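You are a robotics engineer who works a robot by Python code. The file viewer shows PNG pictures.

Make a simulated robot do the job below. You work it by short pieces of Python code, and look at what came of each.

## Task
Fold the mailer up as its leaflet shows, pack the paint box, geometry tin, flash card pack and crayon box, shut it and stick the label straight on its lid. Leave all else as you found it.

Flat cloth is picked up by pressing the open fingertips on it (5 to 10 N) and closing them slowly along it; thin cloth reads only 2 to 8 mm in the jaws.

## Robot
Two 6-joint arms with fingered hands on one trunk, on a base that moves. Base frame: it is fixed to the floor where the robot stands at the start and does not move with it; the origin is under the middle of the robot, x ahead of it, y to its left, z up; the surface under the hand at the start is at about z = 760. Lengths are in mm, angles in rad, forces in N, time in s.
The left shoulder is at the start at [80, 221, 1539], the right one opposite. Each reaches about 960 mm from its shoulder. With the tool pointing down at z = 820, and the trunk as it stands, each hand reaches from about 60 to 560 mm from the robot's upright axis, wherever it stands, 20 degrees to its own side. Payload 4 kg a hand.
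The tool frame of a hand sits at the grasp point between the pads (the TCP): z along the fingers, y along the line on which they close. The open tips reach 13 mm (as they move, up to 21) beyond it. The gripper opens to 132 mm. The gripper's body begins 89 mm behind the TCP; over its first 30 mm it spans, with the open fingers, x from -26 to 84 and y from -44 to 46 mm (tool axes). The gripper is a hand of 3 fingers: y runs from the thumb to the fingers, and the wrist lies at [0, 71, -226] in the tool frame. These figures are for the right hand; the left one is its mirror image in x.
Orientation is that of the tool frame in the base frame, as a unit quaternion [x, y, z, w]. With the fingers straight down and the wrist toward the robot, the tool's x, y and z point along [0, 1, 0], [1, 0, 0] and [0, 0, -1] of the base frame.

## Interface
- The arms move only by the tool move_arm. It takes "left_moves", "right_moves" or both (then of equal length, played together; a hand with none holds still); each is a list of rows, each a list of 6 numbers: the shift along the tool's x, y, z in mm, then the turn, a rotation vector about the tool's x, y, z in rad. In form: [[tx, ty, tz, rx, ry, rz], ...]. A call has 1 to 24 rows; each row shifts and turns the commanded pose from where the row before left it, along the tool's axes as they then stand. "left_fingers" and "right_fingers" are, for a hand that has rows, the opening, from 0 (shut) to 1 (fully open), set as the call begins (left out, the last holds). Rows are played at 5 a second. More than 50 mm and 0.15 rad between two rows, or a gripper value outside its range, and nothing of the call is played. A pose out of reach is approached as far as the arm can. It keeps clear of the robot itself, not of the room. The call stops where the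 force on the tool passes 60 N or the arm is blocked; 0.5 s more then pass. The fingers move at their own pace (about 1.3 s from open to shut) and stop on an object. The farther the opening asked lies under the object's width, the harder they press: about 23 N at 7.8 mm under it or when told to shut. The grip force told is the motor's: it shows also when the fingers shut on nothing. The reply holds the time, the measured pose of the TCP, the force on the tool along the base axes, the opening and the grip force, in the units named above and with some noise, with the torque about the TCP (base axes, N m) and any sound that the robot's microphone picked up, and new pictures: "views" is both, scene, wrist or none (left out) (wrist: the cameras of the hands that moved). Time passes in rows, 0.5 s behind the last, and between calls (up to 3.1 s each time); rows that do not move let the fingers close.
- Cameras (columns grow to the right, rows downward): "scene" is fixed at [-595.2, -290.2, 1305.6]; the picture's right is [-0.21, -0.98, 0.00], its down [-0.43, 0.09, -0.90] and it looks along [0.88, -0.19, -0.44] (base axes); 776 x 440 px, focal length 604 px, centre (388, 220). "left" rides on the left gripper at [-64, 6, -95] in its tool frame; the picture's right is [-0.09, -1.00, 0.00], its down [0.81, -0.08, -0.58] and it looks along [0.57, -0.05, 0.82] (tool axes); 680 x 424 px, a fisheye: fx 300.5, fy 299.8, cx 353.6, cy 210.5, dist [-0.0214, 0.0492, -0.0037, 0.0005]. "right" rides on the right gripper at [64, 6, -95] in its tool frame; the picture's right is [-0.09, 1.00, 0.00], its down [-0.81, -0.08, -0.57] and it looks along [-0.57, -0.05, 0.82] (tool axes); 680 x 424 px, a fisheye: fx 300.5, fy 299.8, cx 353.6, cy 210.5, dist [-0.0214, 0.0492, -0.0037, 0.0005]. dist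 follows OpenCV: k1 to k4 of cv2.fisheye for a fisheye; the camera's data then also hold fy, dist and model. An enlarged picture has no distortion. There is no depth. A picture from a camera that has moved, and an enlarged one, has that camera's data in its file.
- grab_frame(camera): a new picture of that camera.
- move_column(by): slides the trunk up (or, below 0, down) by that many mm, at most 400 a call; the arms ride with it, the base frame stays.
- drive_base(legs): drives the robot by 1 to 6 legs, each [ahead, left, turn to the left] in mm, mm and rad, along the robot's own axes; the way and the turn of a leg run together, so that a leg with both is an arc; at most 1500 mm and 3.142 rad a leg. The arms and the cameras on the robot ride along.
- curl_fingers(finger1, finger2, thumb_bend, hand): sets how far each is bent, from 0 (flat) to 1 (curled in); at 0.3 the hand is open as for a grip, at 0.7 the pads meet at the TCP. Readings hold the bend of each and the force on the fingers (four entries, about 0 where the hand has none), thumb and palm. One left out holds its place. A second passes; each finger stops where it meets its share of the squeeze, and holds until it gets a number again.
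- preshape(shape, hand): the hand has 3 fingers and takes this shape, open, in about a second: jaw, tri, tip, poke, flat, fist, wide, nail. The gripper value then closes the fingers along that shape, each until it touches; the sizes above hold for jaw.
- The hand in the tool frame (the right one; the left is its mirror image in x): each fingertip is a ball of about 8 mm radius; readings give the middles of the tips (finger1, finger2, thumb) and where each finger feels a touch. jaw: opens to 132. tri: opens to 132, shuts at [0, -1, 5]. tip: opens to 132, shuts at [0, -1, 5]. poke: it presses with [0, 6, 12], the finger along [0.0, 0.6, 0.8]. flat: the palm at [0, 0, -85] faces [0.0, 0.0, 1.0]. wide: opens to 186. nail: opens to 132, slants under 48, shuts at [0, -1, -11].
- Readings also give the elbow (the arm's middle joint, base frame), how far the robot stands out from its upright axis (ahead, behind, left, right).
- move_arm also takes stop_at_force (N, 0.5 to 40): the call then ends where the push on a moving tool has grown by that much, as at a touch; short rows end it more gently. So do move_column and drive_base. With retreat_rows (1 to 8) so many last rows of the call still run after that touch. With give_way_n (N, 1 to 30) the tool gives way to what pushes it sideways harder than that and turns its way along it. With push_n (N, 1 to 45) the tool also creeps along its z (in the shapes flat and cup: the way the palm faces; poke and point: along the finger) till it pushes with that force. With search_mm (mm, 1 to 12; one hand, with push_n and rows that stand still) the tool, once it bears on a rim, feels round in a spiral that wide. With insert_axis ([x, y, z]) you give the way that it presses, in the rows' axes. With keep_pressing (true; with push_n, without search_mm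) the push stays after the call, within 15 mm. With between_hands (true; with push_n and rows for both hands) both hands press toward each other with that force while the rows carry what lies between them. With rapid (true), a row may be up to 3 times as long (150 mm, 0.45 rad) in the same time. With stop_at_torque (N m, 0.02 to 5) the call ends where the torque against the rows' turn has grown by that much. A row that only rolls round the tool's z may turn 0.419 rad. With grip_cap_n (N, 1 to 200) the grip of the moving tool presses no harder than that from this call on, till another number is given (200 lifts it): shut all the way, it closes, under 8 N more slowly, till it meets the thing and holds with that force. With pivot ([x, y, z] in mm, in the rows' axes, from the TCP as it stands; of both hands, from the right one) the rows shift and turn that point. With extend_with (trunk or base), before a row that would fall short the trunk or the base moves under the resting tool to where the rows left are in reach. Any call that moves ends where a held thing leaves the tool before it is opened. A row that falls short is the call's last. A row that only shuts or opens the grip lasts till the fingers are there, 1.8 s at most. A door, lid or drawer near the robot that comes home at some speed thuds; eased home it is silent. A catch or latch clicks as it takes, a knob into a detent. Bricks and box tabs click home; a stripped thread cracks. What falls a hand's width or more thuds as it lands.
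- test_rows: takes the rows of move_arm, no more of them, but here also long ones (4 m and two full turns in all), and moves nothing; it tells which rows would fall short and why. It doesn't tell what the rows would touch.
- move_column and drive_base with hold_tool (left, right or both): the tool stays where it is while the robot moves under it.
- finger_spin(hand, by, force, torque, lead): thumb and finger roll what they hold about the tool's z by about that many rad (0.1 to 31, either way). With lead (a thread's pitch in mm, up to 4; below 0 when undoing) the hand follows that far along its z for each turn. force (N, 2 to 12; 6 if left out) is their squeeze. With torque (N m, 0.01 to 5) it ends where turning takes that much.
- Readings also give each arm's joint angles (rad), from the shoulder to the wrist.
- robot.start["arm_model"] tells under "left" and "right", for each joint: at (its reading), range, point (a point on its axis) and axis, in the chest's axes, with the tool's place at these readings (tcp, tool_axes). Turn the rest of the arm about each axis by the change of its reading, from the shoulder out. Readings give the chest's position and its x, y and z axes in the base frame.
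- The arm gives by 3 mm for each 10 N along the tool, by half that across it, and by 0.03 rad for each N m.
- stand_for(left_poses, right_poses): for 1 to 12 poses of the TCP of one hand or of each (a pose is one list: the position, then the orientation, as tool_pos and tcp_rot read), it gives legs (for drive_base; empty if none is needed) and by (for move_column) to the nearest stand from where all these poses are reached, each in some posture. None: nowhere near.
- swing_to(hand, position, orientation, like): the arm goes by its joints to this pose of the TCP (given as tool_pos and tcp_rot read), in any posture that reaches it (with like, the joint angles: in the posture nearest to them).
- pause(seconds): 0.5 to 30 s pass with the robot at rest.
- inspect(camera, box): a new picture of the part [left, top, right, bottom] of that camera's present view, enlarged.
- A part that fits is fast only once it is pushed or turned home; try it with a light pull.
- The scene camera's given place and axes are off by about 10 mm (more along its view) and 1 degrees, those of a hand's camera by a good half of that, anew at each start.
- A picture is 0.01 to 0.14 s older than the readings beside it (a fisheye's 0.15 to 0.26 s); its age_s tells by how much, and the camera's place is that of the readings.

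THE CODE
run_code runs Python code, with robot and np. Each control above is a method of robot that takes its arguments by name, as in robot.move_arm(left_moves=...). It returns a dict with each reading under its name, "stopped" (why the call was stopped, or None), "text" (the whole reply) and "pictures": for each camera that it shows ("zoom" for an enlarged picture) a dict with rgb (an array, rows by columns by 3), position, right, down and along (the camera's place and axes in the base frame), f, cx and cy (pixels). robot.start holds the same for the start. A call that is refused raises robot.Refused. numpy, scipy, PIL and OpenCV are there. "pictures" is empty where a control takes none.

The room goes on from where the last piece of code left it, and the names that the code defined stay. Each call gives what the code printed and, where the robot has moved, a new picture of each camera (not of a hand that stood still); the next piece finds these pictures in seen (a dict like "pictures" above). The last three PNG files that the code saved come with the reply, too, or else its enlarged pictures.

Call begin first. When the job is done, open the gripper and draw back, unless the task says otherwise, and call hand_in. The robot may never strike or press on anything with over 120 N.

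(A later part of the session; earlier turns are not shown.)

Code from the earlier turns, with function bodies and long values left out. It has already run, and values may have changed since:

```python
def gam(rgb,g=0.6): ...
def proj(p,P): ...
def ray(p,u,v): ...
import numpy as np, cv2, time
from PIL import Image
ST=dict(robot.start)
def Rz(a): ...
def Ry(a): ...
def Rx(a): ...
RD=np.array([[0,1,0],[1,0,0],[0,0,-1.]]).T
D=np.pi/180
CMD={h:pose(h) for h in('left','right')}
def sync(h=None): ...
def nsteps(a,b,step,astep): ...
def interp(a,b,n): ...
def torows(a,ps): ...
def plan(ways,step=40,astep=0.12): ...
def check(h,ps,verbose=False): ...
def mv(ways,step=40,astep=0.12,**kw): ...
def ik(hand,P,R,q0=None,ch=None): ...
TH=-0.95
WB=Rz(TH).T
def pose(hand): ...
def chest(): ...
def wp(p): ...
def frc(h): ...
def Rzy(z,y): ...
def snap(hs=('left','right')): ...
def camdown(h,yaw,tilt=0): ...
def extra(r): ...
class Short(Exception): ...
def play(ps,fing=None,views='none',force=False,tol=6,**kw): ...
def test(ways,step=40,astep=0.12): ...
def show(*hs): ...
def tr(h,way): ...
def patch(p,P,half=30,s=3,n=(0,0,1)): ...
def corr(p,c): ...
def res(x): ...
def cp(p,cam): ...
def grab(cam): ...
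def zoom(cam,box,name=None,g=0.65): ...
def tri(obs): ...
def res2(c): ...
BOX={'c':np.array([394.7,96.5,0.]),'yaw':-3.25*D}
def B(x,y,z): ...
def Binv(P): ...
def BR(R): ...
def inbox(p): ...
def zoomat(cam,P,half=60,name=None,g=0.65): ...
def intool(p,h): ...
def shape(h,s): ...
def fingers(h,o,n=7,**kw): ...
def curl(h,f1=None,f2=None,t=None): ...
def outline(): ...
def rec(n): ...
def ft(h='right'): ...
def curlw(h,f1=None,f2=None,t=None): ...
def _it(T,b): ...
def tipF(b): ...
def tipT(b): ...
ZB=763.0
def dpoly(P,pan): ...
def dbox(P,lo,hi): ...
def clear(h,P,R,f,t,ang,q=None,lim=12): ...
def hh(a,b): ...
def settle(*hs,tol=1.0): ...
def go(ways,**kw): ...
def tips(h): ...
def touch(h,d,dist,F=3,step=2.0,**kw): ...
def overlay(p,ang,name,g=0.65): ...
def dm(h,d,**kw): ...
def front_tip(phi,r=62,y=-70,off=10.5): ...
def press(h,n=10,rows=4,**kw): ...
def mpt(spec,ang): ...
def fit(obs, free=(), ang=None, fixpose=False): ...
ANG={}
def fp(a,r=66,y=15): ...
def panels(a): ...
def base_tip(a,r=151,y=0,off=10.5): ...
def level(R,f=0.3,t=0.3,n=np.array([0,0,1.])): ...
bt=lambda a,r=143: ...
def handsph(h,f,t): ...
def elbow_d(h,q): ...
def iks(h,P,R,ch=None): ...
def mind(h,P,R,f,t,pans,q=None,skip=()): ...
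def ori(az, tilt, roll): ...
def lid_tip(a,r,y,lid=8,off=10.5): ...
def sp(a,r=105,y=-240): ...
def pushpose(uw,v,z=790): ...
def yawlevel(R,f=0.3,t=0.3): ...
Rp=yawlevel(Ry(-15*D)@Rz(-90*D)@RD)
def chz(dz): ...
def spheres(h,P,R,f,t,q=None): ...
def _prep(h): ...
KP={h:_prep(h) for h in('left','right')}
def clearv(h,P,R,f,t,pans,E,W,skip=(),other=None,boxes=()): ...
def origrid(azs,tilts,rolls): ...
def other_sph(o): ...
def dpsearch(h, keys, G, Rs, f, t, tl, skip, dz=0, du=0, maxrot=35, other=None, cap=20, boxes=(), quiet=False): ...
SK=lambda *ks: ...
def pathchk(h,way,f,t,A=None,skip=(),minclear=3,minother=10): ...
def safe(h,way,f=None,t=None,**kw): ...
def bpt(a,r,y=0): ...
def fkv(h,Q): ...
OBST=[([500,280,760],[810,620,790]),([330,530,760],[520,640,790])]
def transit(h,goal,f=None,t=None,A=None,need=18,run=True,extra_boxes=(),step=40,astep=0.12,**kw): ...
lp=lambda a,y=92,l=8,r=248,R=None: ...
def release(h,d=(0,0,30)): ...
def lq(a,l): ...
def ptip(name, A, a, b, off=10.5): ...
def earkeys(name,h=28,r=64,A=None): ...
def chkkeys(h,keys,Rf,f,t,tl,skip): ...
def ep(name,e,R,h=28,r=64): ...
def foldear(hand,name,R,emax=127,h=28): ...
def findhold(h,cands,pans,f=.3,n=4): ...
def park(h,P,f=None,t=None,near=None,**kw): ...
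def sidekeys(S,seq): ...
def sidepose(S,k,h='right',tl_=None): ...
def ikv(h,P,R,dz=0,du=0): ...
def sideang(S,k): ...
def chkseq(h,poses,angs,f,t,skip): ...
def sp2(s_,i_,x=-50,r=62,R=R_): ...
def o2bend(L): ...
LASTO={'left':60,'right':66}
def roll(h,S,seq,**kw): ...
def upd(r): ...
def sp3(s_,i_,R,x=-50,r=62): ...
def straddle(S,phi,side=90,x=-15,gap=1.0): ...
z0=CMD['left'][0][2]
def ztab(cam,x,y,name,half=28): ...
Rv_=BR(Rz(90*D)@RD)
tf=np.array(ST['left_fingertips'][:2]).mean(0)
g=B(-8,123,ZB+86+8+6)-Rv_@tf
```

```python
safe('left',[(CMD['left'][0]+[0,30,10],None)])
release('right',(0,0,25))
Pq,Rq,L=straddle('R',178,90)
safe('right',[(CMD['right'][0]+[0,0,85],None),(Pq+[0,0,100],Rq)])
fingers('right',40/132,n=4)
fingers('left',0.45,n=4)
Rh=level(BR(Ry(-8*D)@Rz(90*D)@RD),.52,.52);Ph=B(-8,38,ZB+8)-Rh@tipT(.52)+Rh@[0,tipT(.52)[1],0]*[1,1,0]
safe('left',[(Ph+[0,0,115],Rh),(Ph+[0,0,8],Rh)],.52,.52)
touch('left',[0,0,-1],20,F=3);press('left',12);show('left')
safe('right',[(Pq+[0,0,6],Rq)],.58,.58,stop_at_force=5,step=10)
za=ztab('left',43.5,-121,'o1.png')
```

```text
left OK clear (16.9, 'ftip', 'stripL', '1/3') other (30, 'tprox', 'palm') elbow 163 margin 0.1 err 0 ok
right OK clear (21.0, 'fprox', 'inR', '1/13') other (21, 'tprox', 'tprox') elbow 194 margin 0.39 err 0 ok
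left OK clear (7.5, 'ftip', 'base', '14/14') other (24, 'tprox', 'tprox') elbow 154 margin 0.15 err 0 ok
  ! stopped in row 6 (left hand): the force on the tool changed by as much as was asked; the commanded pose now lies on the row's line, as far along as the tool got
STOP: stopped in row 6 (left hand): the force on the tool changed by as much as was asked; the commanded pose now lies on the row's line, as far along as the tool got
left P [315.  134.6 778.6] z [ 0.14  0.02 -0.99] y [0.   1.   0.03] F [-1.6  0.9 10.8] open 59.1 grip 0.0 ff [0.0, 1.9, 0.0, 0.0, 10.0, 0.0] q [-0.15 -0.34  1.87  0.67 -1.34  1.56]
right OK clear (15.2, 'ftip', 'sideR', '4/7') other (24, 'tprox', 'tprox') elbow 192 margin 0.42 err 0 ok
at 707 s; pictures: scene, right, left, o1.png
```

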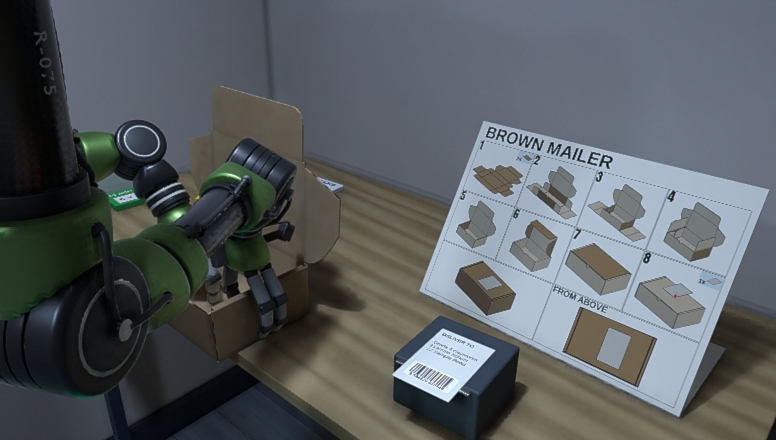

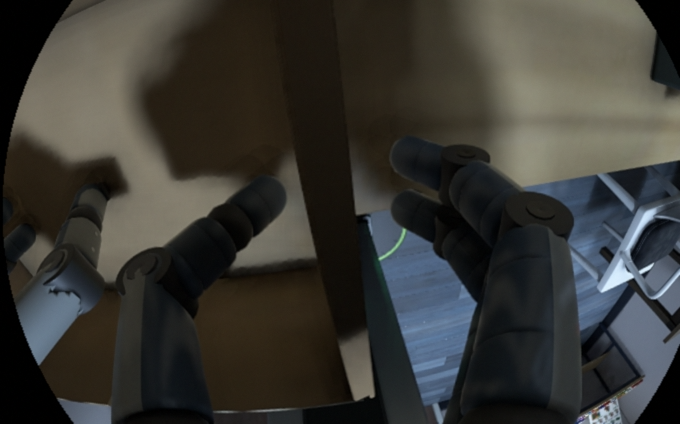

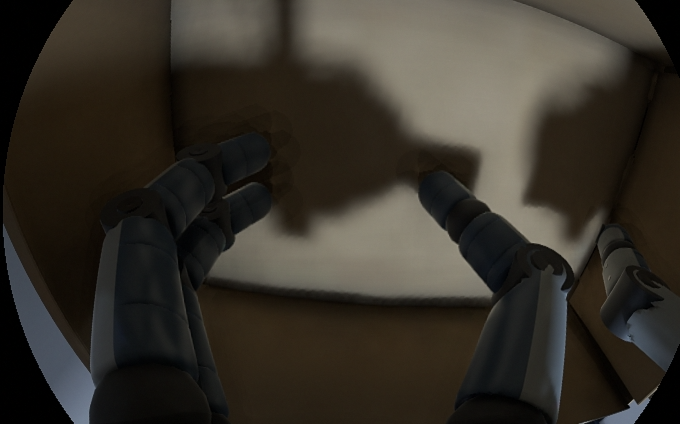

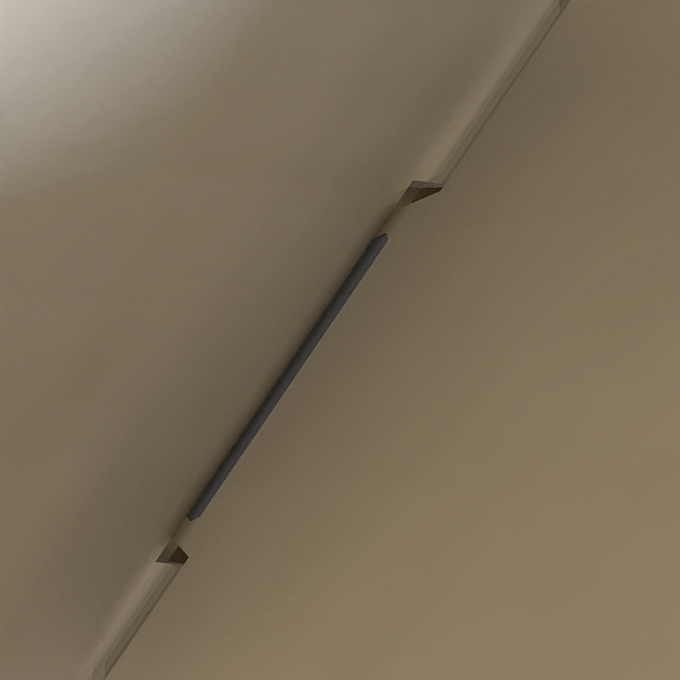

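```python
mv({'right':[(CMD['right'][0]+[0,3,0],None)]},step=2)
fingers('right',0.0,n=7);show('right')
mv({'right':[(CMD['right'][0]+[0,0,-6],None)]},step=1,tol=10);show('right')
upd(robot.pause(seconds=0.5))
za=ztab('left',43.5,-121,'o1.png')
fingers('right',22/132,n=4);fingers('right',50/132,n=4);show('right')
sync('right');mv({'right':[(CMD['right'][0]+[0,0,90],None)]},step=12,tol=12)
za=ztab('left',43.5,-121,'o2.png')
Rv_=BR(Rz(-90*D)@RD);tf=np.array(ST['right_fingertips'][:2]).mean(0)
g=B(-8,-121.5,ZB+86+8+6)-Rv_@tf
safe('right',[(g+[0,0,10],Rv_),(g,Rv_)],minother=5)
touch('right',[0,0,-1],20,F=3);print(Binv(tips('right')[0]),Binv(tips('right')[1]))
press('right',22,rows=8);show('right');print(Binv(tips('right')[0]),Binv(tips('right')[1]))
release('right',(0,0,25))
zb=ztab('left',43.5,-121,'o3.png')
```

```text
right P [305.4 -27.8 793.3] z [ 0.   -0.15 -0.99] y [-0.01 -0.99  0.15] F [-1.3 -0.7 -0.6] open 7.6 grip 23.0 ff [10.8, 10.1, 0.0, 0.2, 20.0, 0.0] q [-0.49 -0.2   1.83  0.48 -1.36  2.03]
right P [306.3 -26.7 792.9] z [ 0.   -0.15 -0.99] y [-0.   -0.99  0.15] F [-2.2 -2.5  9.4] open 8.2 grip 23.0 ff [13.3, 12.4, 0.1, 0.0, 22.4, 0.0] q [-0.49 -0.2   1.82  0.48 -1.36  2.03]
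right P [306.6 -27.6 791.4] z [ 0.   -0.15 -0.99] y [-0.   -0.99  0.15] F [-0.6  0.5 -0.2] open 50.4 grip 0.1 ff [0.0, 0.1, 0.0, 0.0, 0.0, 0.0] q [-0.48 -0.2   1.82  0.48 -1.36  2.03]
right OK clear (7.6, 'ftip', 'inR', '4/4') other (20, 'tprox', 'palm') elbow 194 margin 0.44 err 0 ok
  ! stopped in row 6 (right hand): the force on the tool changed by as much as was asked; the commanded pose now lies on the row's line, as far along as the tool got
STOP: stopped in row 6 (right hand): the force on the tool changed by as much as was asked; the commanded pose now lies on the row's line, as far along as the tool got
[   4.681 -122.156  857.571] [ -19.72  -121.436  857.352]
  ! heard: click, click
right P [315.    8.6 859.6] z [ 0.   -0.02 -1.  ] y [-0.01 -1.    0.02] F [-2.1 -1.8 21.9] open 50.4 grip 0.1 ff [10.2, 11.5, 0.1, 0.0, 0.0, 0.0] q [-0.49 -0.17  1.97  0.58 -1.45  2.11]
[   5.788 -121.4    855.525] [ -18.61  -120.686  855.135]
at 728 s; pictures: scene, right, o1.png, o2.png, o3.png
```

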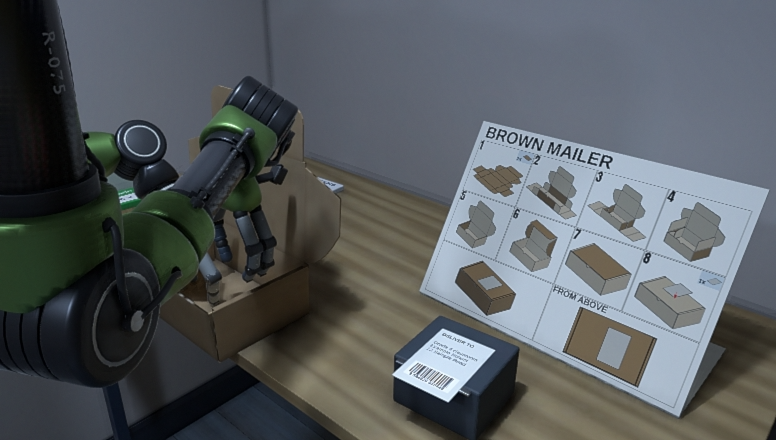

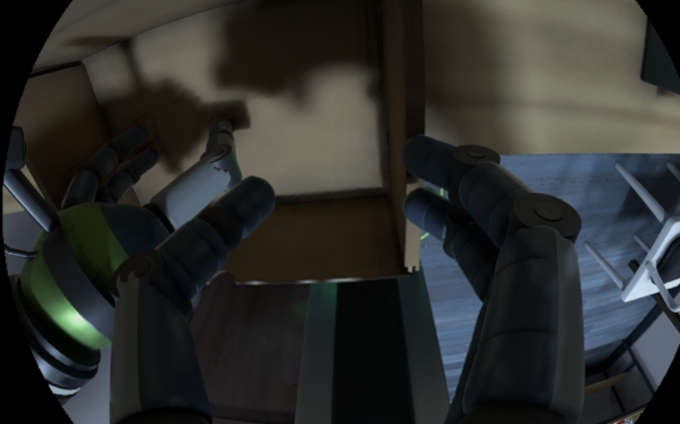

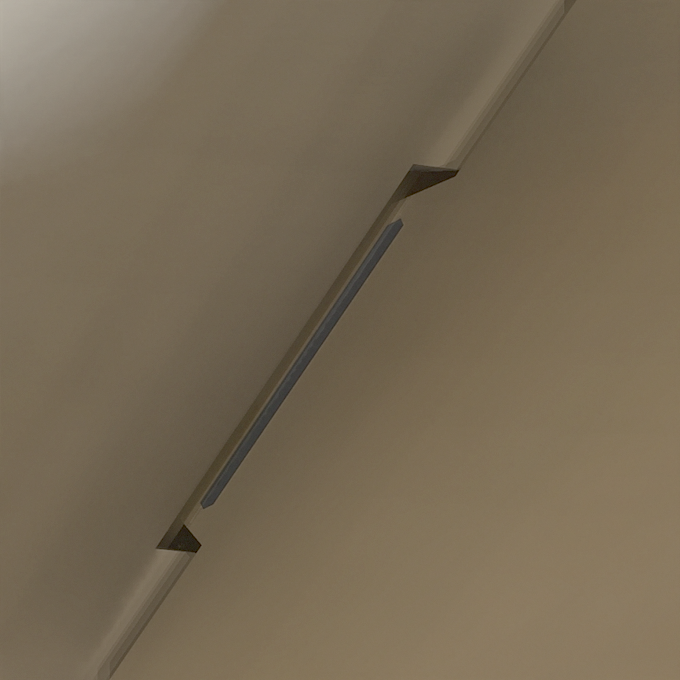

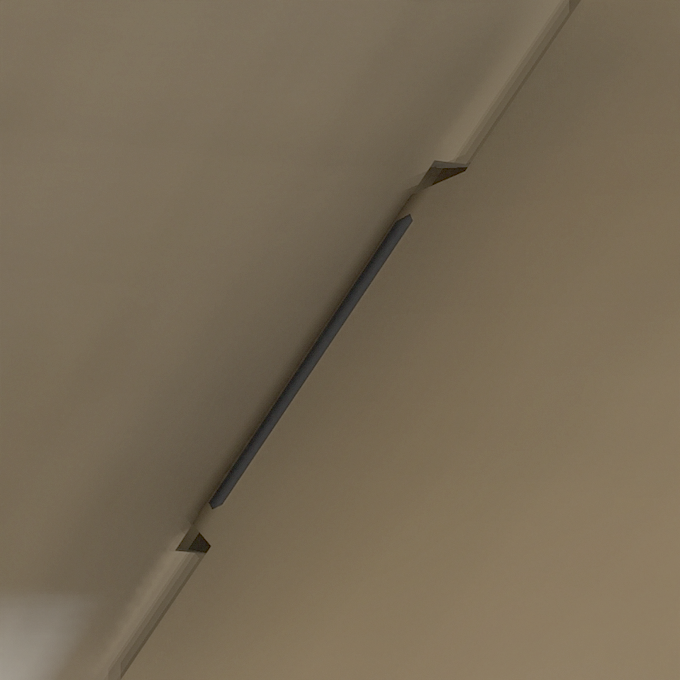

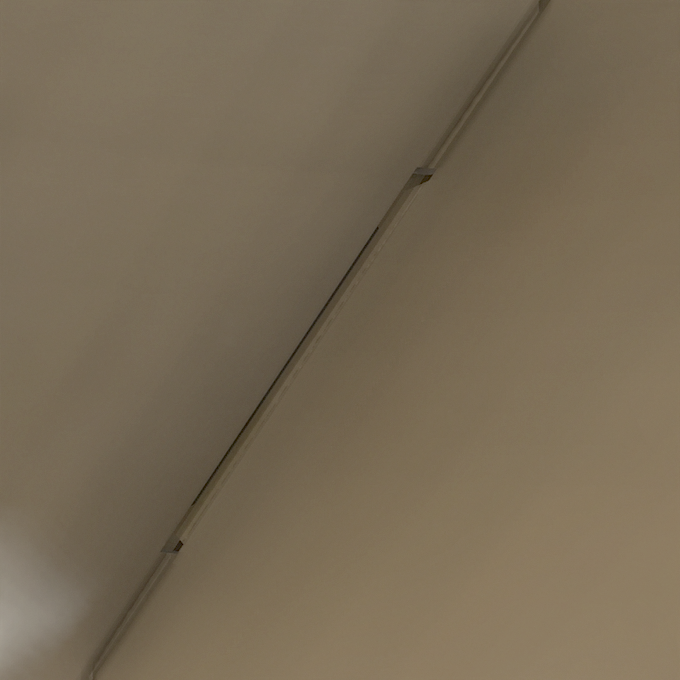

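```python
safe('right',[(CMD['right'][0]+[0,-50,15],None)])
release('left',(0,0,25))
safe('left',[(CMD['left'][0]+[0,0,100],None)])
park('left',[400,380,1000],near=camdown('left',-90,0))
park('right',[330,-120,1000],near=camdown('right',-90,0))
z=zoom('scene',[130,70,400,380]);overlay(z,ANG,'o1.png')
z2=zoomat('scene',B(0,-130,810),70,'o2.png',0.55)
```

```text
right OK clear (20.1, 'ftip', 'stripR', '1/4') other (35, 'tprox', 'palm') elbow 184 margin 0.39 err 0 ok
left OK clear (17.7, 'fmid', 'stripL', '1/7') other (43, 'tprox', 'tprox') elbow 158 margin 0.36 err 0 ok
park (15, 40, 90)
left transit rows 19 legs 3 min clear 20
park (-30, 70, -75)
right transit rows 13 legs 2 min clear 25
at 743 s; pictures: scene, right, left, o1.png, o2.png
```

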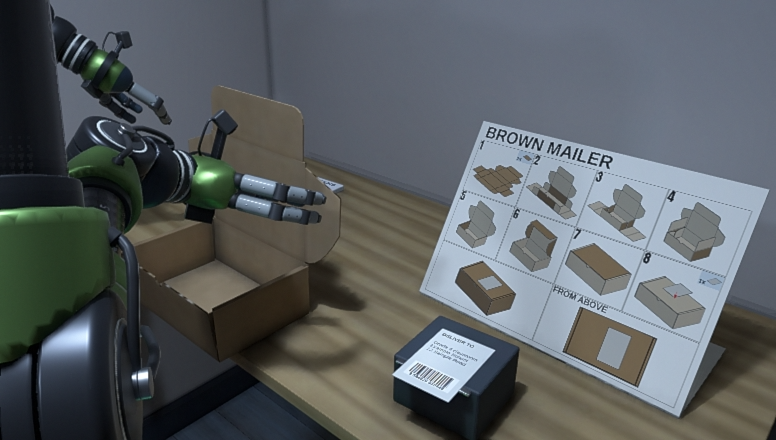

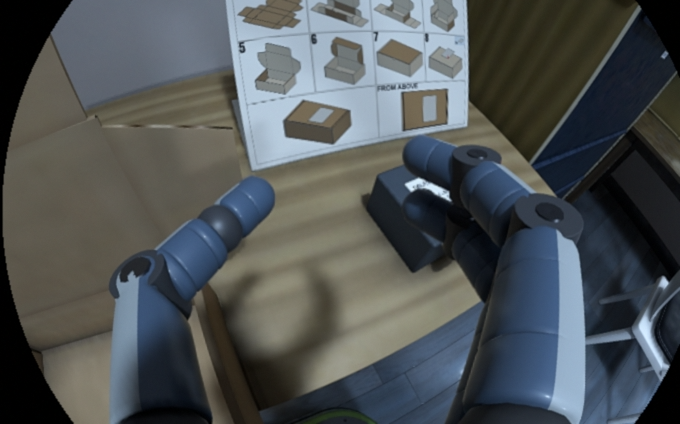

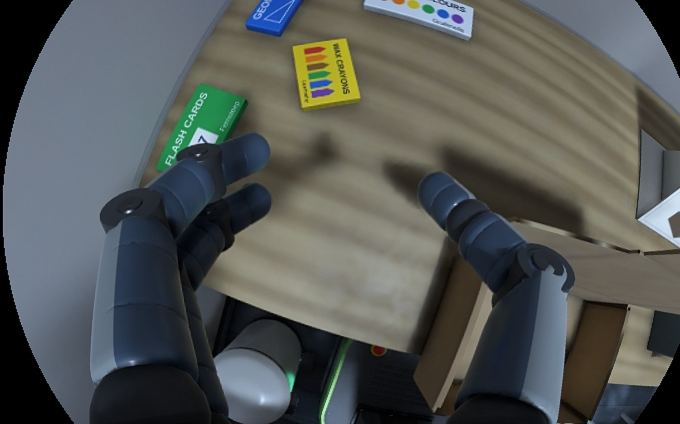

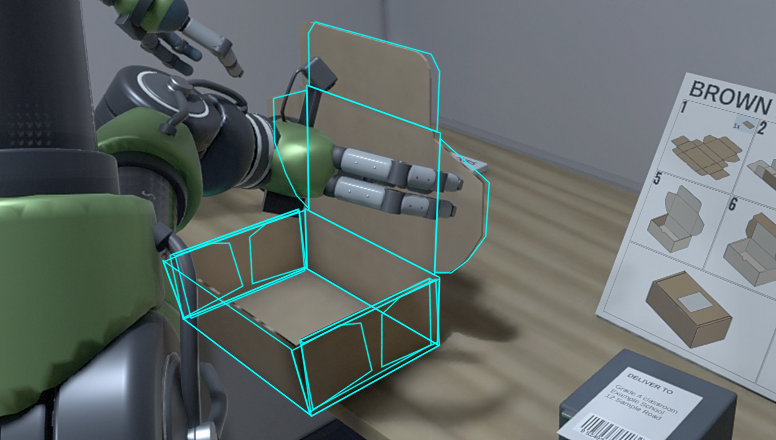

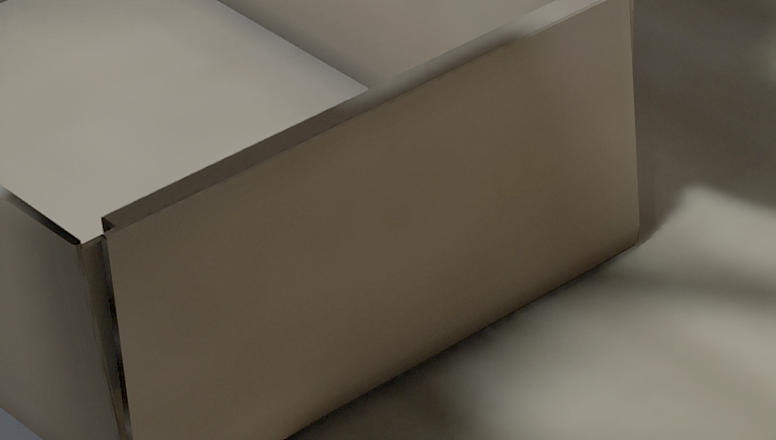

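```python
sync();show()
ps=grab('scene');overlay(ps,ANG,'a1.png')
pl=grab('left');Image.fromarray(gam(pl['rgb'],0.65)).save('a2.png')
pr=grab('right');Image.fromarray(gam(pr['rgb'],0.65)).save('a3.png')
print(ST['text'])
```

```text
left P [ 400.1  380.1 1001.2] z [ 0.63  0.16 -0.76] y [-0.25  0.97  0.  ] F [0.  0.7 0. ] open 59.4 grip 0.1 ff [0.1, 0.0, 0.0, 0.0, 0.1, 0.0] q [ 0.7  -0.23  2.28  0.93 -1.7   1.15]
right P [ 330.6 -119.8 1000.2] z [ 0.81 -0.47 -0.34] y [-0.41 -0.88  0.24] F [-0.9  0.1 -0.2] open 50.1 grip 0.1 ff [0.0, 0.0, 0.0, 0.0, 0.0, 0.1] q [-1.01 -0.63  2.3  -0.93 -0.94  2.68]
time_s: 742.6
left_tool_pos: [541.9, -104.4, 1001.2]
left_tcp_rot: [0.321, 0.882, -0.117, 0.324]
left_ft_force: [0.6, 0.4, 0.0]
left_torque: [-0.01, -0.01, 0.01]
left_opening: 59.4
left_grip_force: 0.1
left_shape: jaw
left_bend: [0.52, 0.52, 0.52]
left_finger forces: [0.1, 0.0, 0.0, 0.0, 0.1, 0.0]
left_fingertips: [[-11.7, 37.7, 5.4], [12.3, 37.7, 5.7], [-0.1, -39.1, 4.1]]
left_joint angles: [0.7, -0.232, 0.0, 2.281, 0.929, -1.695, 1.152]
left_elbow: [162.9, 121.8, 1047.7]
right_tool_pos: [94.9, -338.6, 1000.2]
right_tcp_rot: [0.672, -0.468, 0.37, 0.439]
right_ft_force: [-0.4, 0.8, -0.2]
right_torque: [0.02, 0.01, 0.02]
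right_opening: 50.1
right_grip_force: 0.1
right_shape: jaw
right_bend: [0.55, 0.55, 0.55]
right_finger forces: [0.0, 0.0, 0.0, 0.0, 0.0, 0.1]
right_fingertips: [[12.3, 33.9, 4.9], [-12.1, 33.2, 5.2], [0.3, -34.3, 4.0]]
right_joint angles: [-1.012, -0.627, 0.0, 2.302, -0.934, -0.939, 2.681]
right_elbow: [-335.8, -164.7, 1096.3]
right joints allow a turn about the tool's z of: [0.175, -1.571]
trunk travel left (down, up): [-675.0, 165.0]
robot x, y, heading: [-20.0, 44.2, -0.943]
stands out: [475.0, 290.0, 462.0, 461.0]
chest position: [-15.2, 44.5, 1421.6]
chest axes: [[0.5875, -0.8092, -0.0006], [0.8092, 0.5875, 0.0], [0.0003, -0.0005, 1.0]]
stops so far: 2, the hardest at 61 N
at 743 s; pictures: a1.png, a2.png, a3.png
```

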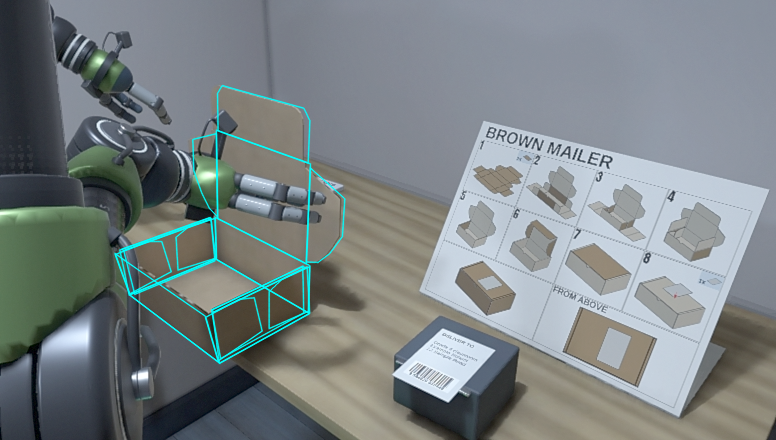

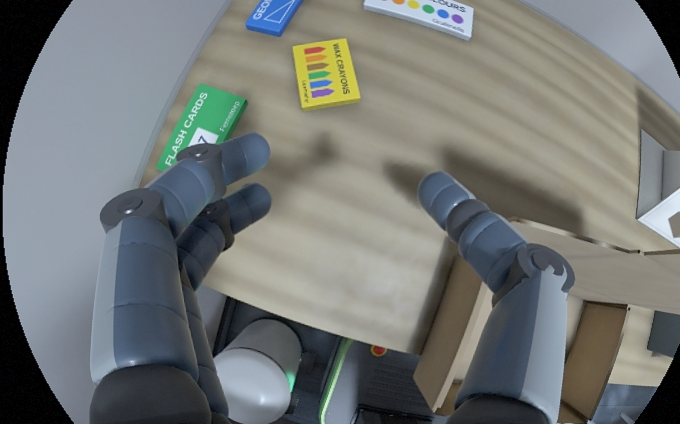

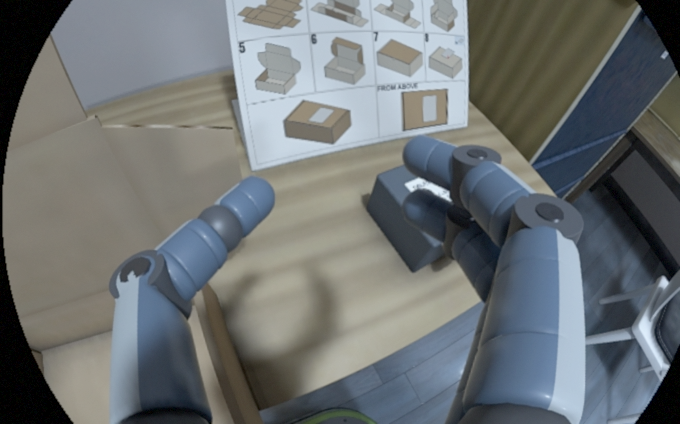

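```python
print(Rp.round(2))
for uw in (205,240,280,320,340):
    for z in (790,900):
        P,R=pushpose(uw,96,z)
        q,mg,ed,E,W=ikv('right',P[None],R[None])
        c,w=clearv('right',P[None],R[None],0.3,0.3,[panels(ANG)],E,W,(),other_sph('left'),OBST)
        print(uw,z,P.round(0),q[0].round(2),mg.round(2),ed.round(0),c.round(0),w)
print(KP['left']['S'],KP['left']['L1'],KP['left']['L2'],chest()[0])
```

```text
[[ 0.96 -0.08  0.26]
 [-0.08 -1.   -0.02]
 [ 0.26  0.   -0.97]]
205 790 [189.  96. 790.] [-1.19 -0.34  1.88 -0.   -0.81  2.75] [0.25] [242.] [30.] ['ftip-front']
205 900 [189.  96. 900.] [-1.19 -0.33  2.19 -0.   -1.13  2.75] [0.25] [240.] [52.] ['ttip-front']
240 790 [224.  96. 790.] [-1.06 -0.3   1.85  0.11 -0.82  2.58] [0.42] [226.] [-5.] ['ftip-front']
240 900 [224.  96. 900.] [-1.06 -0.29  2.16  0.09 -1.14  2.62] [0.38] [224.] [42.] ['ttip-front']
280 790 [264.  96. 790.] [-0.94 -0.24  1.8   0.22 -0.85  2.42] [0.58] [211.] [-7.] ['fprox-front']
280 900 [264.  96. 900.] [-0.94 -0.23  2.11  0.18 -1.17  2.5 ] [0.45] [210.] [42.] ['ftip-front']
320 790 [304.  96. 790.] [-0.84 -0.18  1.74  0.3  -0.89  2.29] [0.71] [203.] [11.] ['ftip-base']
320 900 [304.  96. 900.] [-0.84 -0.16  2.05  0.25 -1.2   2.39] [0.51] [203.] [58.] ['ftip-stripR']
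340 790 [324.  96. 790.] [-0.79 -0.14  1.71  0.33 -0.9   2.24] [0.76] [202.] [11.] ['ftip-base']
340 900 [324.  96. 900.] [-0.79 -0.12  2.02  0.28 -1.21  2.35] [0.55] [202.] [49.] ['cam-tuck']
[ 75.305 221.714   0.2  ] 376.8218579274911 344.1055480798239 [ -45.039   13.521 1421.6  ]
at 743 s; pictures: none, as the robot has not moved
```

```python
shape('right','jaw');fingers('right',1.0,3)
transit('right',pushpose(200,96,900))
safe('right',[pushpose(200,96,790)])
show('right');print(tips('right').round(1))
```

```text
right transit rows 9 legs 1 min clear 14
right OK clear (28.4, 'ftip', 'front', '4/8') other (70, 'wrist', 'arm') elbow 246 margin 0.22 err 0 ok
right P [184.1  96.  789.3] z [ 0.25 -0.02 -0.97] y [-0.08 -1.    0.  ] F [-0.3  0.6  0.6] open 132.0 grip 0.1 ff [0.0, 0.0, 0.1, 0.0, 0.0, 0.1] q [-1.22 -0.34  1.88 -0.03 -0.8   2.8 ]
[[191.   21.6 787.5]
 [167.5  22.8 780.2]
 [190.6 170.5 785.1]]
at 751 s; pictures: scene, right
```

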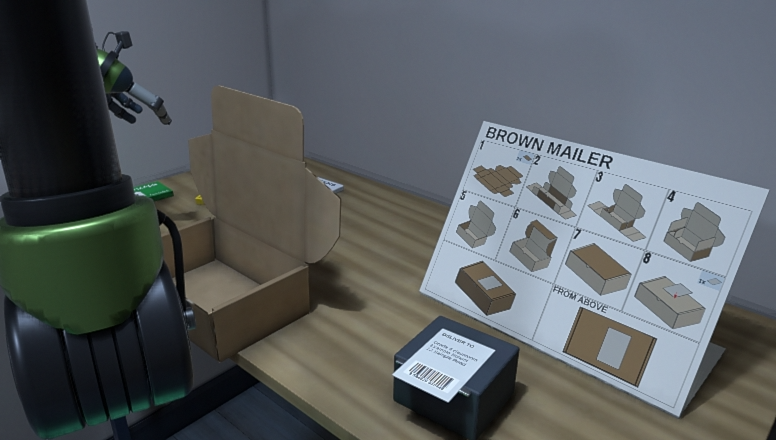

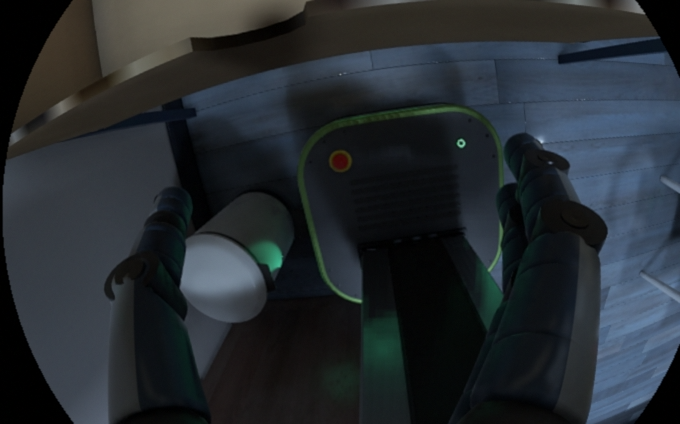

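```python
r=mv({'right':[pushpose(316,96,790)]},step=5,stop_at_force=8)
show('right');print(tips('right').round(1))
r=mv({'right':[pushpose(285,96,795)]},step=10)
BOX['c']=np.array([316+82.5+2,96,0.]);BOX['yaw']=0.
safe('right',[pushpose(275,96,920)])
ps=grab('scene');overlay(ps,ANG,'a1.png')
```

```text
right P [301.8  96.4 789.5] z [ 0.25 -0.02 -0.97] y [-0.08 -1.    0.  ] F [-0.   0.1  0.1] open 130.5 grip 0.2 ff [0.3, 0.0, 0.0, 0.1, 0.2, 0.0] q [-0.86 -0.18  1.75  0.28 -0.88  2.32]
[[308.4  22.  787.5]
 [284.9  23.3 780.3]
 [308.6 170.9 785.4]]
right OK clear (26.6, 'ftip', 'front', '3/9') other (126, 'wrist', 'arm') elbow 212 margin 0.4 err 0 ok
at 760 s; pictures: scene, right, a1.png
```

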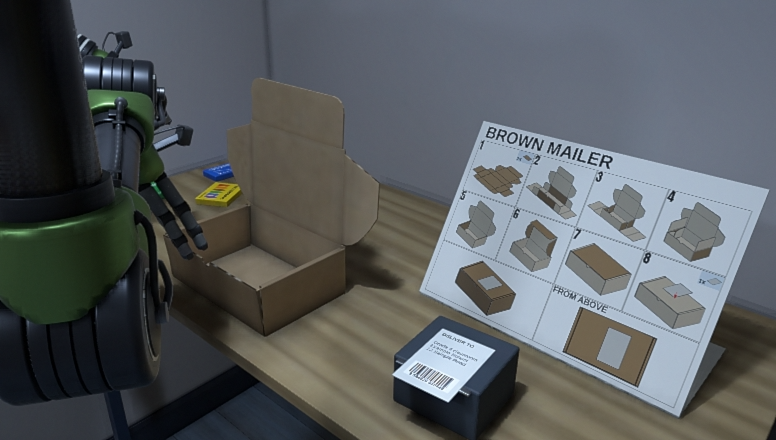

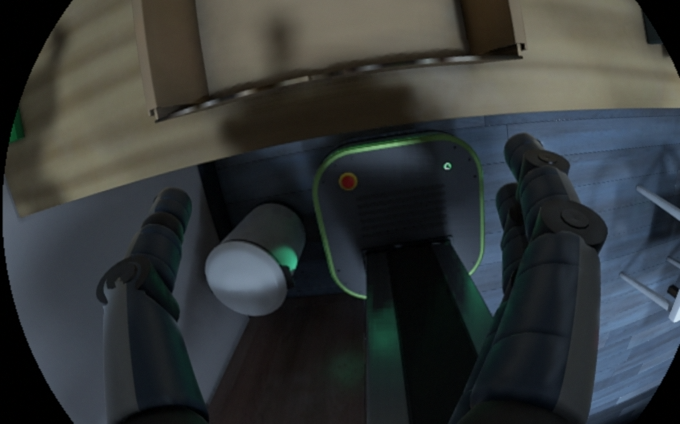

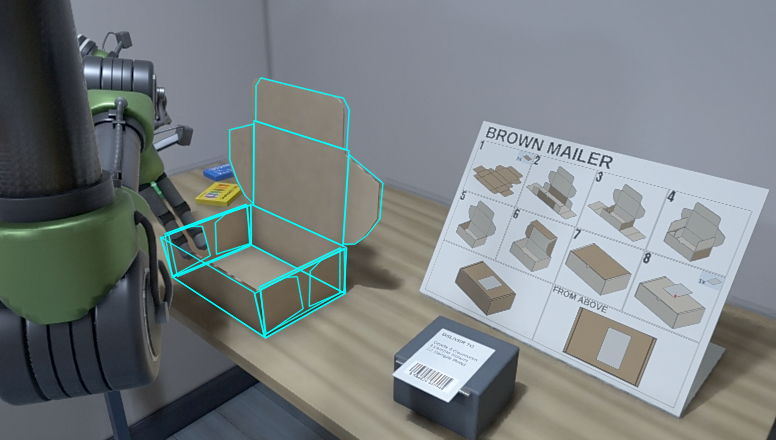

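```python
BOX['c']=np.array([398.,96,0])
transit('right',(np.array([300,-170,1020.]),ori(-30,70,-75)))
def RH(hd): return Rz(hd*D)@RD
cands={'paint':((758,370,775),182),'tin':((705,575,775),-90),'flash':((430,585,775),-90),'cray':((582,462,775),-120),'place':((402,96,778),-180),'placeTop':((402,96,930),-180)}
for du in (0,60,100,130,160):
  for dz in (0,-80,-150):
    s=''
    for k,(P,hd) in cands.items():
        q,mg,ed,E,W=ikv('left',np.array([P],float),RH(hd)[None],dz,du);s+='%s %.2f/%d  '%(k,mg[0],ed[0])
    print(du,dz,s)
```

```text
right transit rows 9 legs 1 min clear 18
0 0 paint -1.00/509  tin -1.00/524  flash 0.91/357  cray 0.78/416  place 0.41/201  placeTop 0.26/207  
0 -80 paint -1.00/525  tin -1.00/539  flash 0.70/348  cray 0.71/398  place 0.32/200  placeTop 0.19/228  
0 -150 paint -1.00/539  tin -1.00/551  flash 0.54/356  cray 0.61/400  place 0.26/207  placeTop 0.13/261  
60 0 paint -1.00/501  tin -1.00/519  flash 0.91/305  cray 0.76/351  place 0.52/190  placeTop 0.34/192  
60 -80 paint 0.13/473  tin -1.00/535  flash 0.71/301  cray 0.63/342  place 0.42/190  placeTop 0.18/202  
60 -150 paint 0.08/461  tin -1.00/549  flash 0.54/312  cray 0.54/350  place 0.34/192  placeTop 0.08/228  
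100 0 paint 0.23/460  tin -1.00/514  flash 0.84/274  cray 0.70/312  place 0.62/198  placeTop 0.26/197  
100 -80 paint 0.12/426  tin -1.00/532  flash 0.71/271  cray 0.58/307  place 0.45/199  placeTop 0.09/196  
100 -150 paint 0.08/424  tin 0.71/494  flash 0.54/284  cray 0.50/317  place 0.27/197  placeTop -0.02/211  
130 0 paint 0.20/415  tin -1.00/511  flash 0.78/252  cray 0.66/284  place 0.65/212  placeTop 0.21/209  
130 -80 paint 0.12/396  tin 0.68/476  flash 0.66/250  cray 0.55/280  place 0.40/214  placeTop 0.04/201  
130 -150 paint 0.08/398  tin 0.64/466  flash 0.56/263  cray 0.46/292  place 0.22/210  placeTop -0.08/203  
160 0 paint 0.19/380  tin 0.33/490  flash 0.72/231  cray 0.62/256  place 0.61/232  placeTop 0.17/230  
160 -80 paint 0.13/368  tin 0.77/444  flash 0.60/230  cray 0.51/254  place 0.36/235  placeTop -0.01/214  
160 -150 paint 0.09/373  tin 0.60/440  flash 0.51/244  cray 0.43/267  place 0.17/230  placeTop -0.14/202
at 762 s; pictures: scene, right
```

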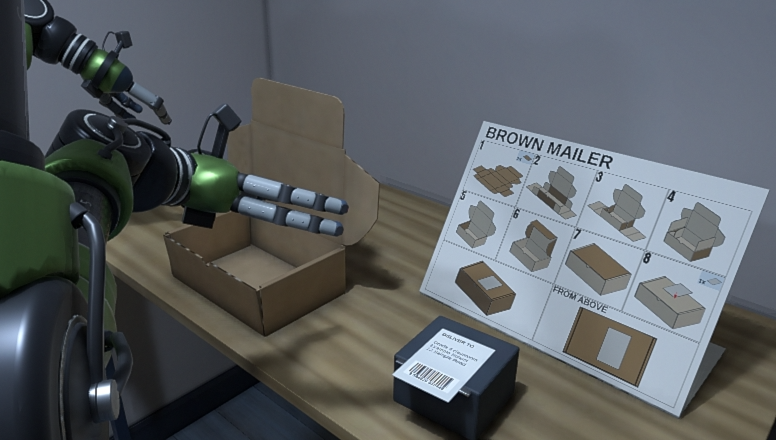

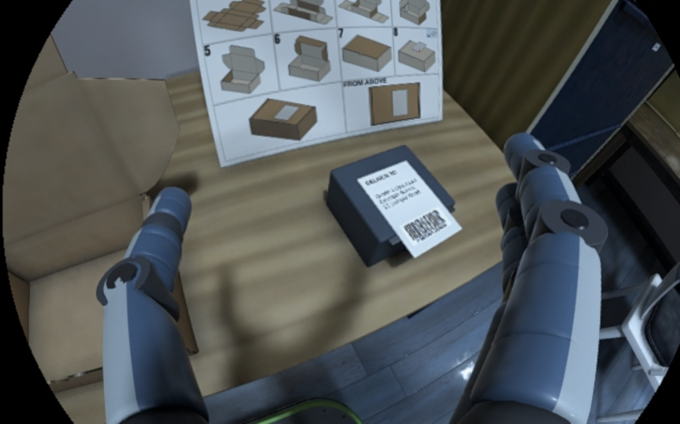

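```python
open('lib14.py','w').write('''
def RH(hd): return Rz(hd*D)@RD
def ride_clear(d):
    out={}
    for h in('left','right'):
        b=ST[h+'_bend'];P,R=pose(h);q,mg,ed,E,W=ikv(h,P[None],R[None]);s=np.linspace(0,1,12)[:,None]*np.array(d,float)
        c,w=clearv(h,P+s,np.tile(R,(12,1,1)),min(b[0],.72),min(b[2],.72),[panels(ANG)],E+s,W+s,(),None,OBST);out[h]=(round(float(c.min())),w[c.argmin()])
    return out
def robpose():
    x,y,th=ST['robot x, y, heading'];return (WB@np.array([x,y,0]))[:2].round(1),round(th-TH,4)
def drive(du,dv=0,dth=0,need=15,**kw):
    c=ride_clear([du,dv,0]);print(c)
    if min(v[0] for v in c.values())<need and 'hold_tool' not in kw: raise Short('ride not clear')
    th=robpose()[1];d=Rz(-th)@np.array([du,dv,0.])
    r=upd(robot.drive_base(legs=[[float(d[0]),float(d[1]),float(dth)]],**kw));extra(r);sync();print('robot',robpose(),r['stopped']);return r
def column(dz,need=15,**kw):
    c=ride_clear([0,0,dz]);print(c)
    if min(v[0] for v in c.values())<need and 'hold_tool' not in kw: raise Short('ride not clear')
    r=upd(robot.move_column(by=float(dz),**kw));extra(r);sync();print('chest',chest()[0].round(1),r['stopped']);return r
''');exec(open('lib14.py').read())
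print(robpose())
fingers('left',1.0,3)
safe('left',[(CMD['left'][0]+[0,40,20],CMD['left'][1])])
drive(160);show()
```

```text
(array([-47.6,   9.4]), 0.007)
left OK clear (84.8, 'ttip', 'dustL', '1/3') other (210, 'arm', 'wrist') elbow 172 margin 0.21 err 0 ok
{'left': (67, 'ttip-dustL'), 'right': (24, 'ttip-dustR')}
robot (array([112.8,   9.8]), 0.008) None
left P [ 562.1  421.8 1021.5] z [ 0.62  0.16 -0.76] y [-0.25  0.97  0.  ] F [ 0.5 -0.5  0.4] open 131.8 grip 0.1 ff [0.1, 0.0, 0.0, 0.1, 0.1, 0.0] q [ 0.8  -0.12  2.25  0.98 -1.81  1.16]
right P [ 461.8 -169.1 1020.3] z [ 0.81 -0.47 -0.34] y [-0.41 -0.88  0.24] F [-0.9  0.3 -0.5] open 130.5 grip 0.1 ff [0.1, 0.0, 0.1, 0.1, 0.0, 0.0] q [-1.   -0.82  2.43 -0.96 -0.89  2.73]
at 768 s; pictures: scene, right, left
```

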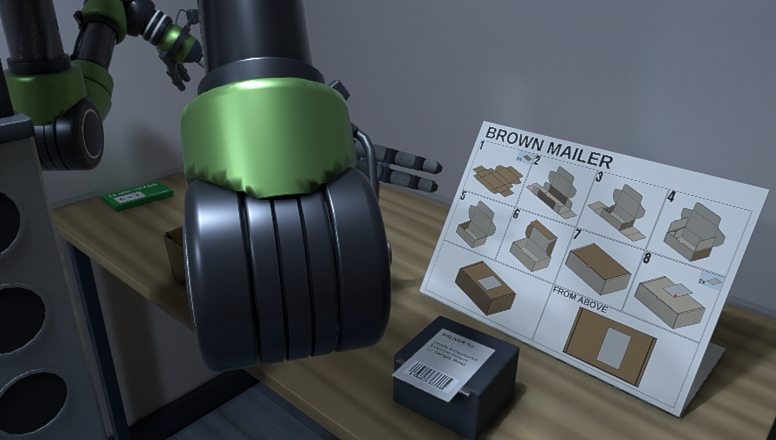

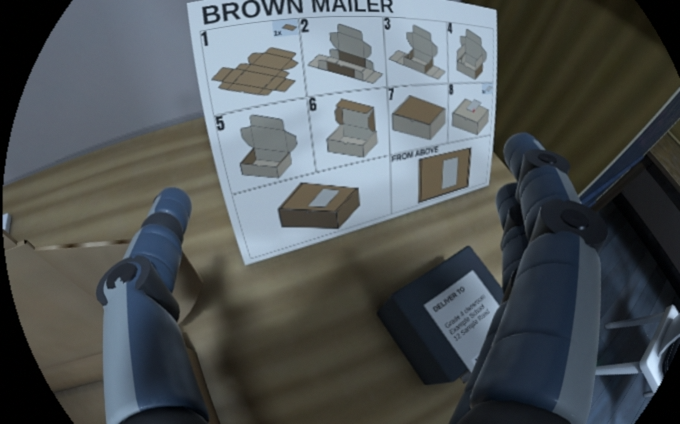

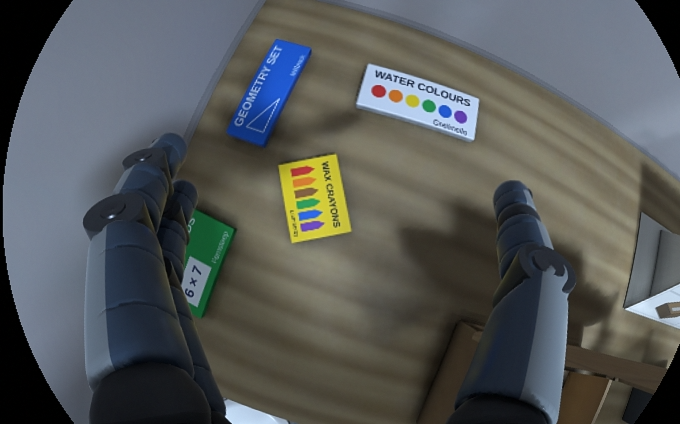

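```python
V={}
V['p1']=zoomat('left',[758,370,770],80,'a1.png')
V['t1']=zoomat('left',[705,575,770],95,'a2.png')
V['c1']=zoomat('left',[582,462,770],85,'a3.png')
print(V['p1']['rgb'].shape,V['p1']['position'])
```

```text
(680, 680, 3) [ 541.685  421.095 1133.17 ]
at 768 s; pictures: a1.png, a2.png, a3.png
```

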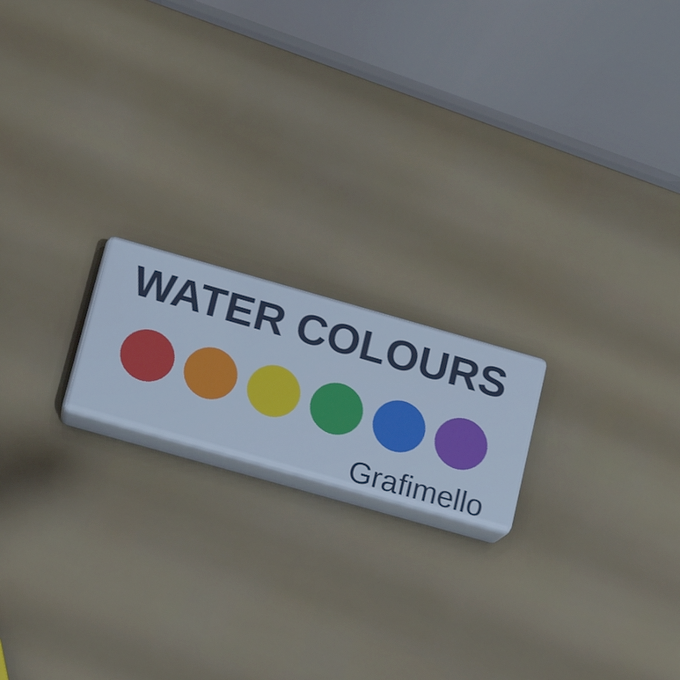

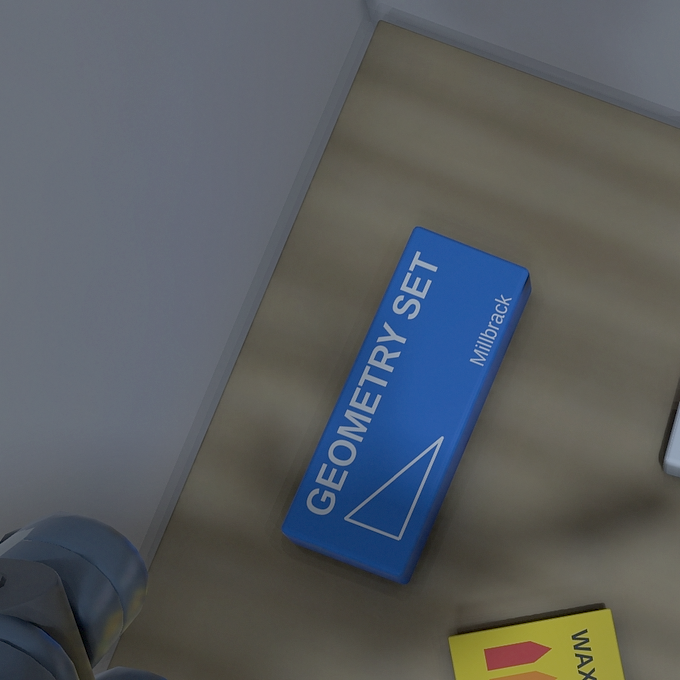

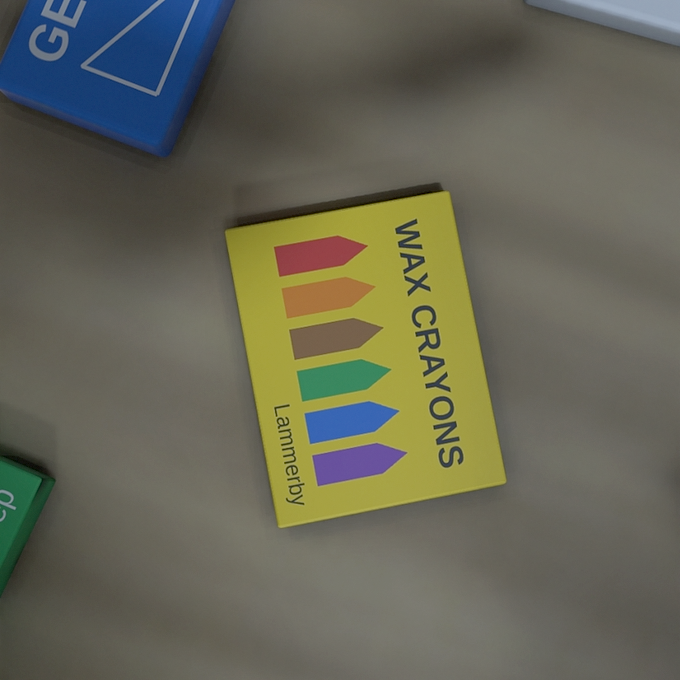

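```python
def findview(h,Ps,azs,tilts,rolls,f=0.3,t=0.3,need=25):
    G,Rs=origrid(azs,tilts,rolls);out=[]
    for P in Ps:
        Pn=np.tile(np.array(P,float),(len(G),1));q,mg,ed,E,W=ikv(h,Pn,Rs);ok=np.where((mg>0.1)&(ed>140))[0]
        if not len(ok): continue
        c,w=clearv(h,Pn[ok],Rs[ok],f,t,[panels(ANG)],E[ok],W[ok],(),other_sph('left' if h=='right' else 'right'),OBST)
        for i,j in enumerate(ok):
            if c[i]>need: out.append((tuple(P),G[j],round(float(c[i])),round(float(mg[j]),2),int(ed[j])))
    return out
for o in findview('left',[(500,400,870),(480,420,860)],[15,30,45],[50,65],[90]): print(o)
```

```text
at 768 s; pictures: none, as the robot has not moved
```

```python
for o in findview('left',[(560,420,880),(520,440,880),(480,420,900)],[0,20,40,60,80],[20,35,50,65],[45,90,135],need=15): print(o)
```

```text
((560, 420, 880), (0, 20, 135), 56, 0.51, 201)
((560, 420, 880), (0, 35, 90), 69, 0.17, 212)
((560, 420, 880), (0, 35, 135), 43, 0.59, 169)
((560, 420, 880), (0, 50, 45), 46, 0.18, 189)
((560, 420, 880), (0, 50, 90), 66, 0.27, 184)
((560, 420, 880), (0, 50, 135), 32, 0.59, 155)
((560, 420, 880), (0, 65, 45), 41, 0.37, 162)
((560, 420, 880), (0, 65, 90), 65, 0.31, 174)
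((560, 420, 880), (0, 65, 135), 24, 0.5, 160)
((560, 420, 880), (20, 20, 90), 73, 0.3, 217)
((560, 420, 880), (20, 20, 135), 59, 0.6, 164)
((560, 420, 880), (20, 35, 45), 60, 0.15, 200)
((560, 420, 880), (20, 35, 90), 65, 0.5, 166)
((560, 420, 880), (20, 50, 45), 50, 0.44, 148)
((560, 420, 880), (40, 20, 90), 72, 0.57, 190)
((560, 420, 880), (40, 20, 135), 60, 0.55, 144)
((560, 420, 880), (40, 35, 45), 46, 0.35, 181)
((560, 420, 880), (60, 20, 45), 65, 0.26, 228)
((560, 420, 880), (60, 20, 90), 62, 0.57, 175)
((560, 420, 880), (60, 35, 45), 33, 0.53, 177)
((560, 420, 880), (80, 20, 45), 67, 0.43, 222)
((560, 420, 880), (80, 20, 90), 65, 0.57, 176)
((560, 420, 880), (80, 20, 135), 31, 0.28, 174)
((560, 420, 880), (80, 35, 45), 31, 0.6, 189)
((560, 420, 880), (80, 35, 90), 22, 0.45, 155)
((520, 440, 880), (0, 20, 135), 68, 0.41, 189)
((520, 440, 880), (0, 35, 135), 56, 0.46, 164)
((520, 440, 880), (0, 50, 45), 44, 0.11, 179)
((520, 440, 880), (0, 50, 90), 66, 0.15, 180)
((520, 440, 880), (0, 50, 135), 40, 0.43, 156)
((520, 440, 880), (0, 65, 45), 34, 0.28, 159)
((520, 440, 880), (0, 65, 90), 66, 0.18, 174)
((520, 440, 880), (0, 65, 135), 27, 0.34, 164)
((520, 440, 880), (20, 20, 90), 76, 0.21, 202)
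((520, 440, 880), (20, 20, 135), 76, 0.56, 149)
((520, 440, 880), (20, 35, 90), 74, 0.39, 154)
((520, 440, 880), (40, 20, 90), 79, 0.49, 171)
((520, 440, 880), (40, 35, 45), 52, 0.3, 159)
((520, 440, 880), (60, 20, 45), 64, 0.21, 206)
((520, 440, 880), (60, 20, 90), 78, 0.52, 151)
((520, 440, 880), (60, 35, 45), 50, 0.49, 151)
((520, 440, 880), (80, 20, 45), 61, 0.39, 198)
((520, 440, 880), (80, 20, 90), 70, 0.51, 149)
((520, 440, 880), (80, 20, 135), 55, 0.18, 142)
((520, 440, 880), (80, 35, 45), 41, 0.53, 159)
((480, 420, 900), (0, 20, 135), 76, 0.33, 153)
((480, 420, 900), (0, 65, 135), 66, 0.22, 144)
((480, 420, 900), (20, 20, 90), 55, 0.14, 163)
((480, 420, 900), (60, 20, 45), 52, 0.15, 166)
((480, 420, 900), (80, 20, 45), 60, 0.34, 157)
at 768 s; pictures: none, as the robot has not moved
```

```python
transit('left',(np.array([520,440,880.]),ori(0,50,90)))
V['p2']=zoomat('left',[758,370,770],100,'a1.png')
V['t2']=zoomat('left',[705,575,770],100,'a2.png')
V['c2']=zoomat('left',[582,462,770],110,'a3.png')
print(V['p2']['position'])
```

```text
left transit rows 4 legs 1 min clear 67
[480.473 443.799 988.701]
at 770 s; pictures: scene, left, a1.png, a2.png, a3.png
```

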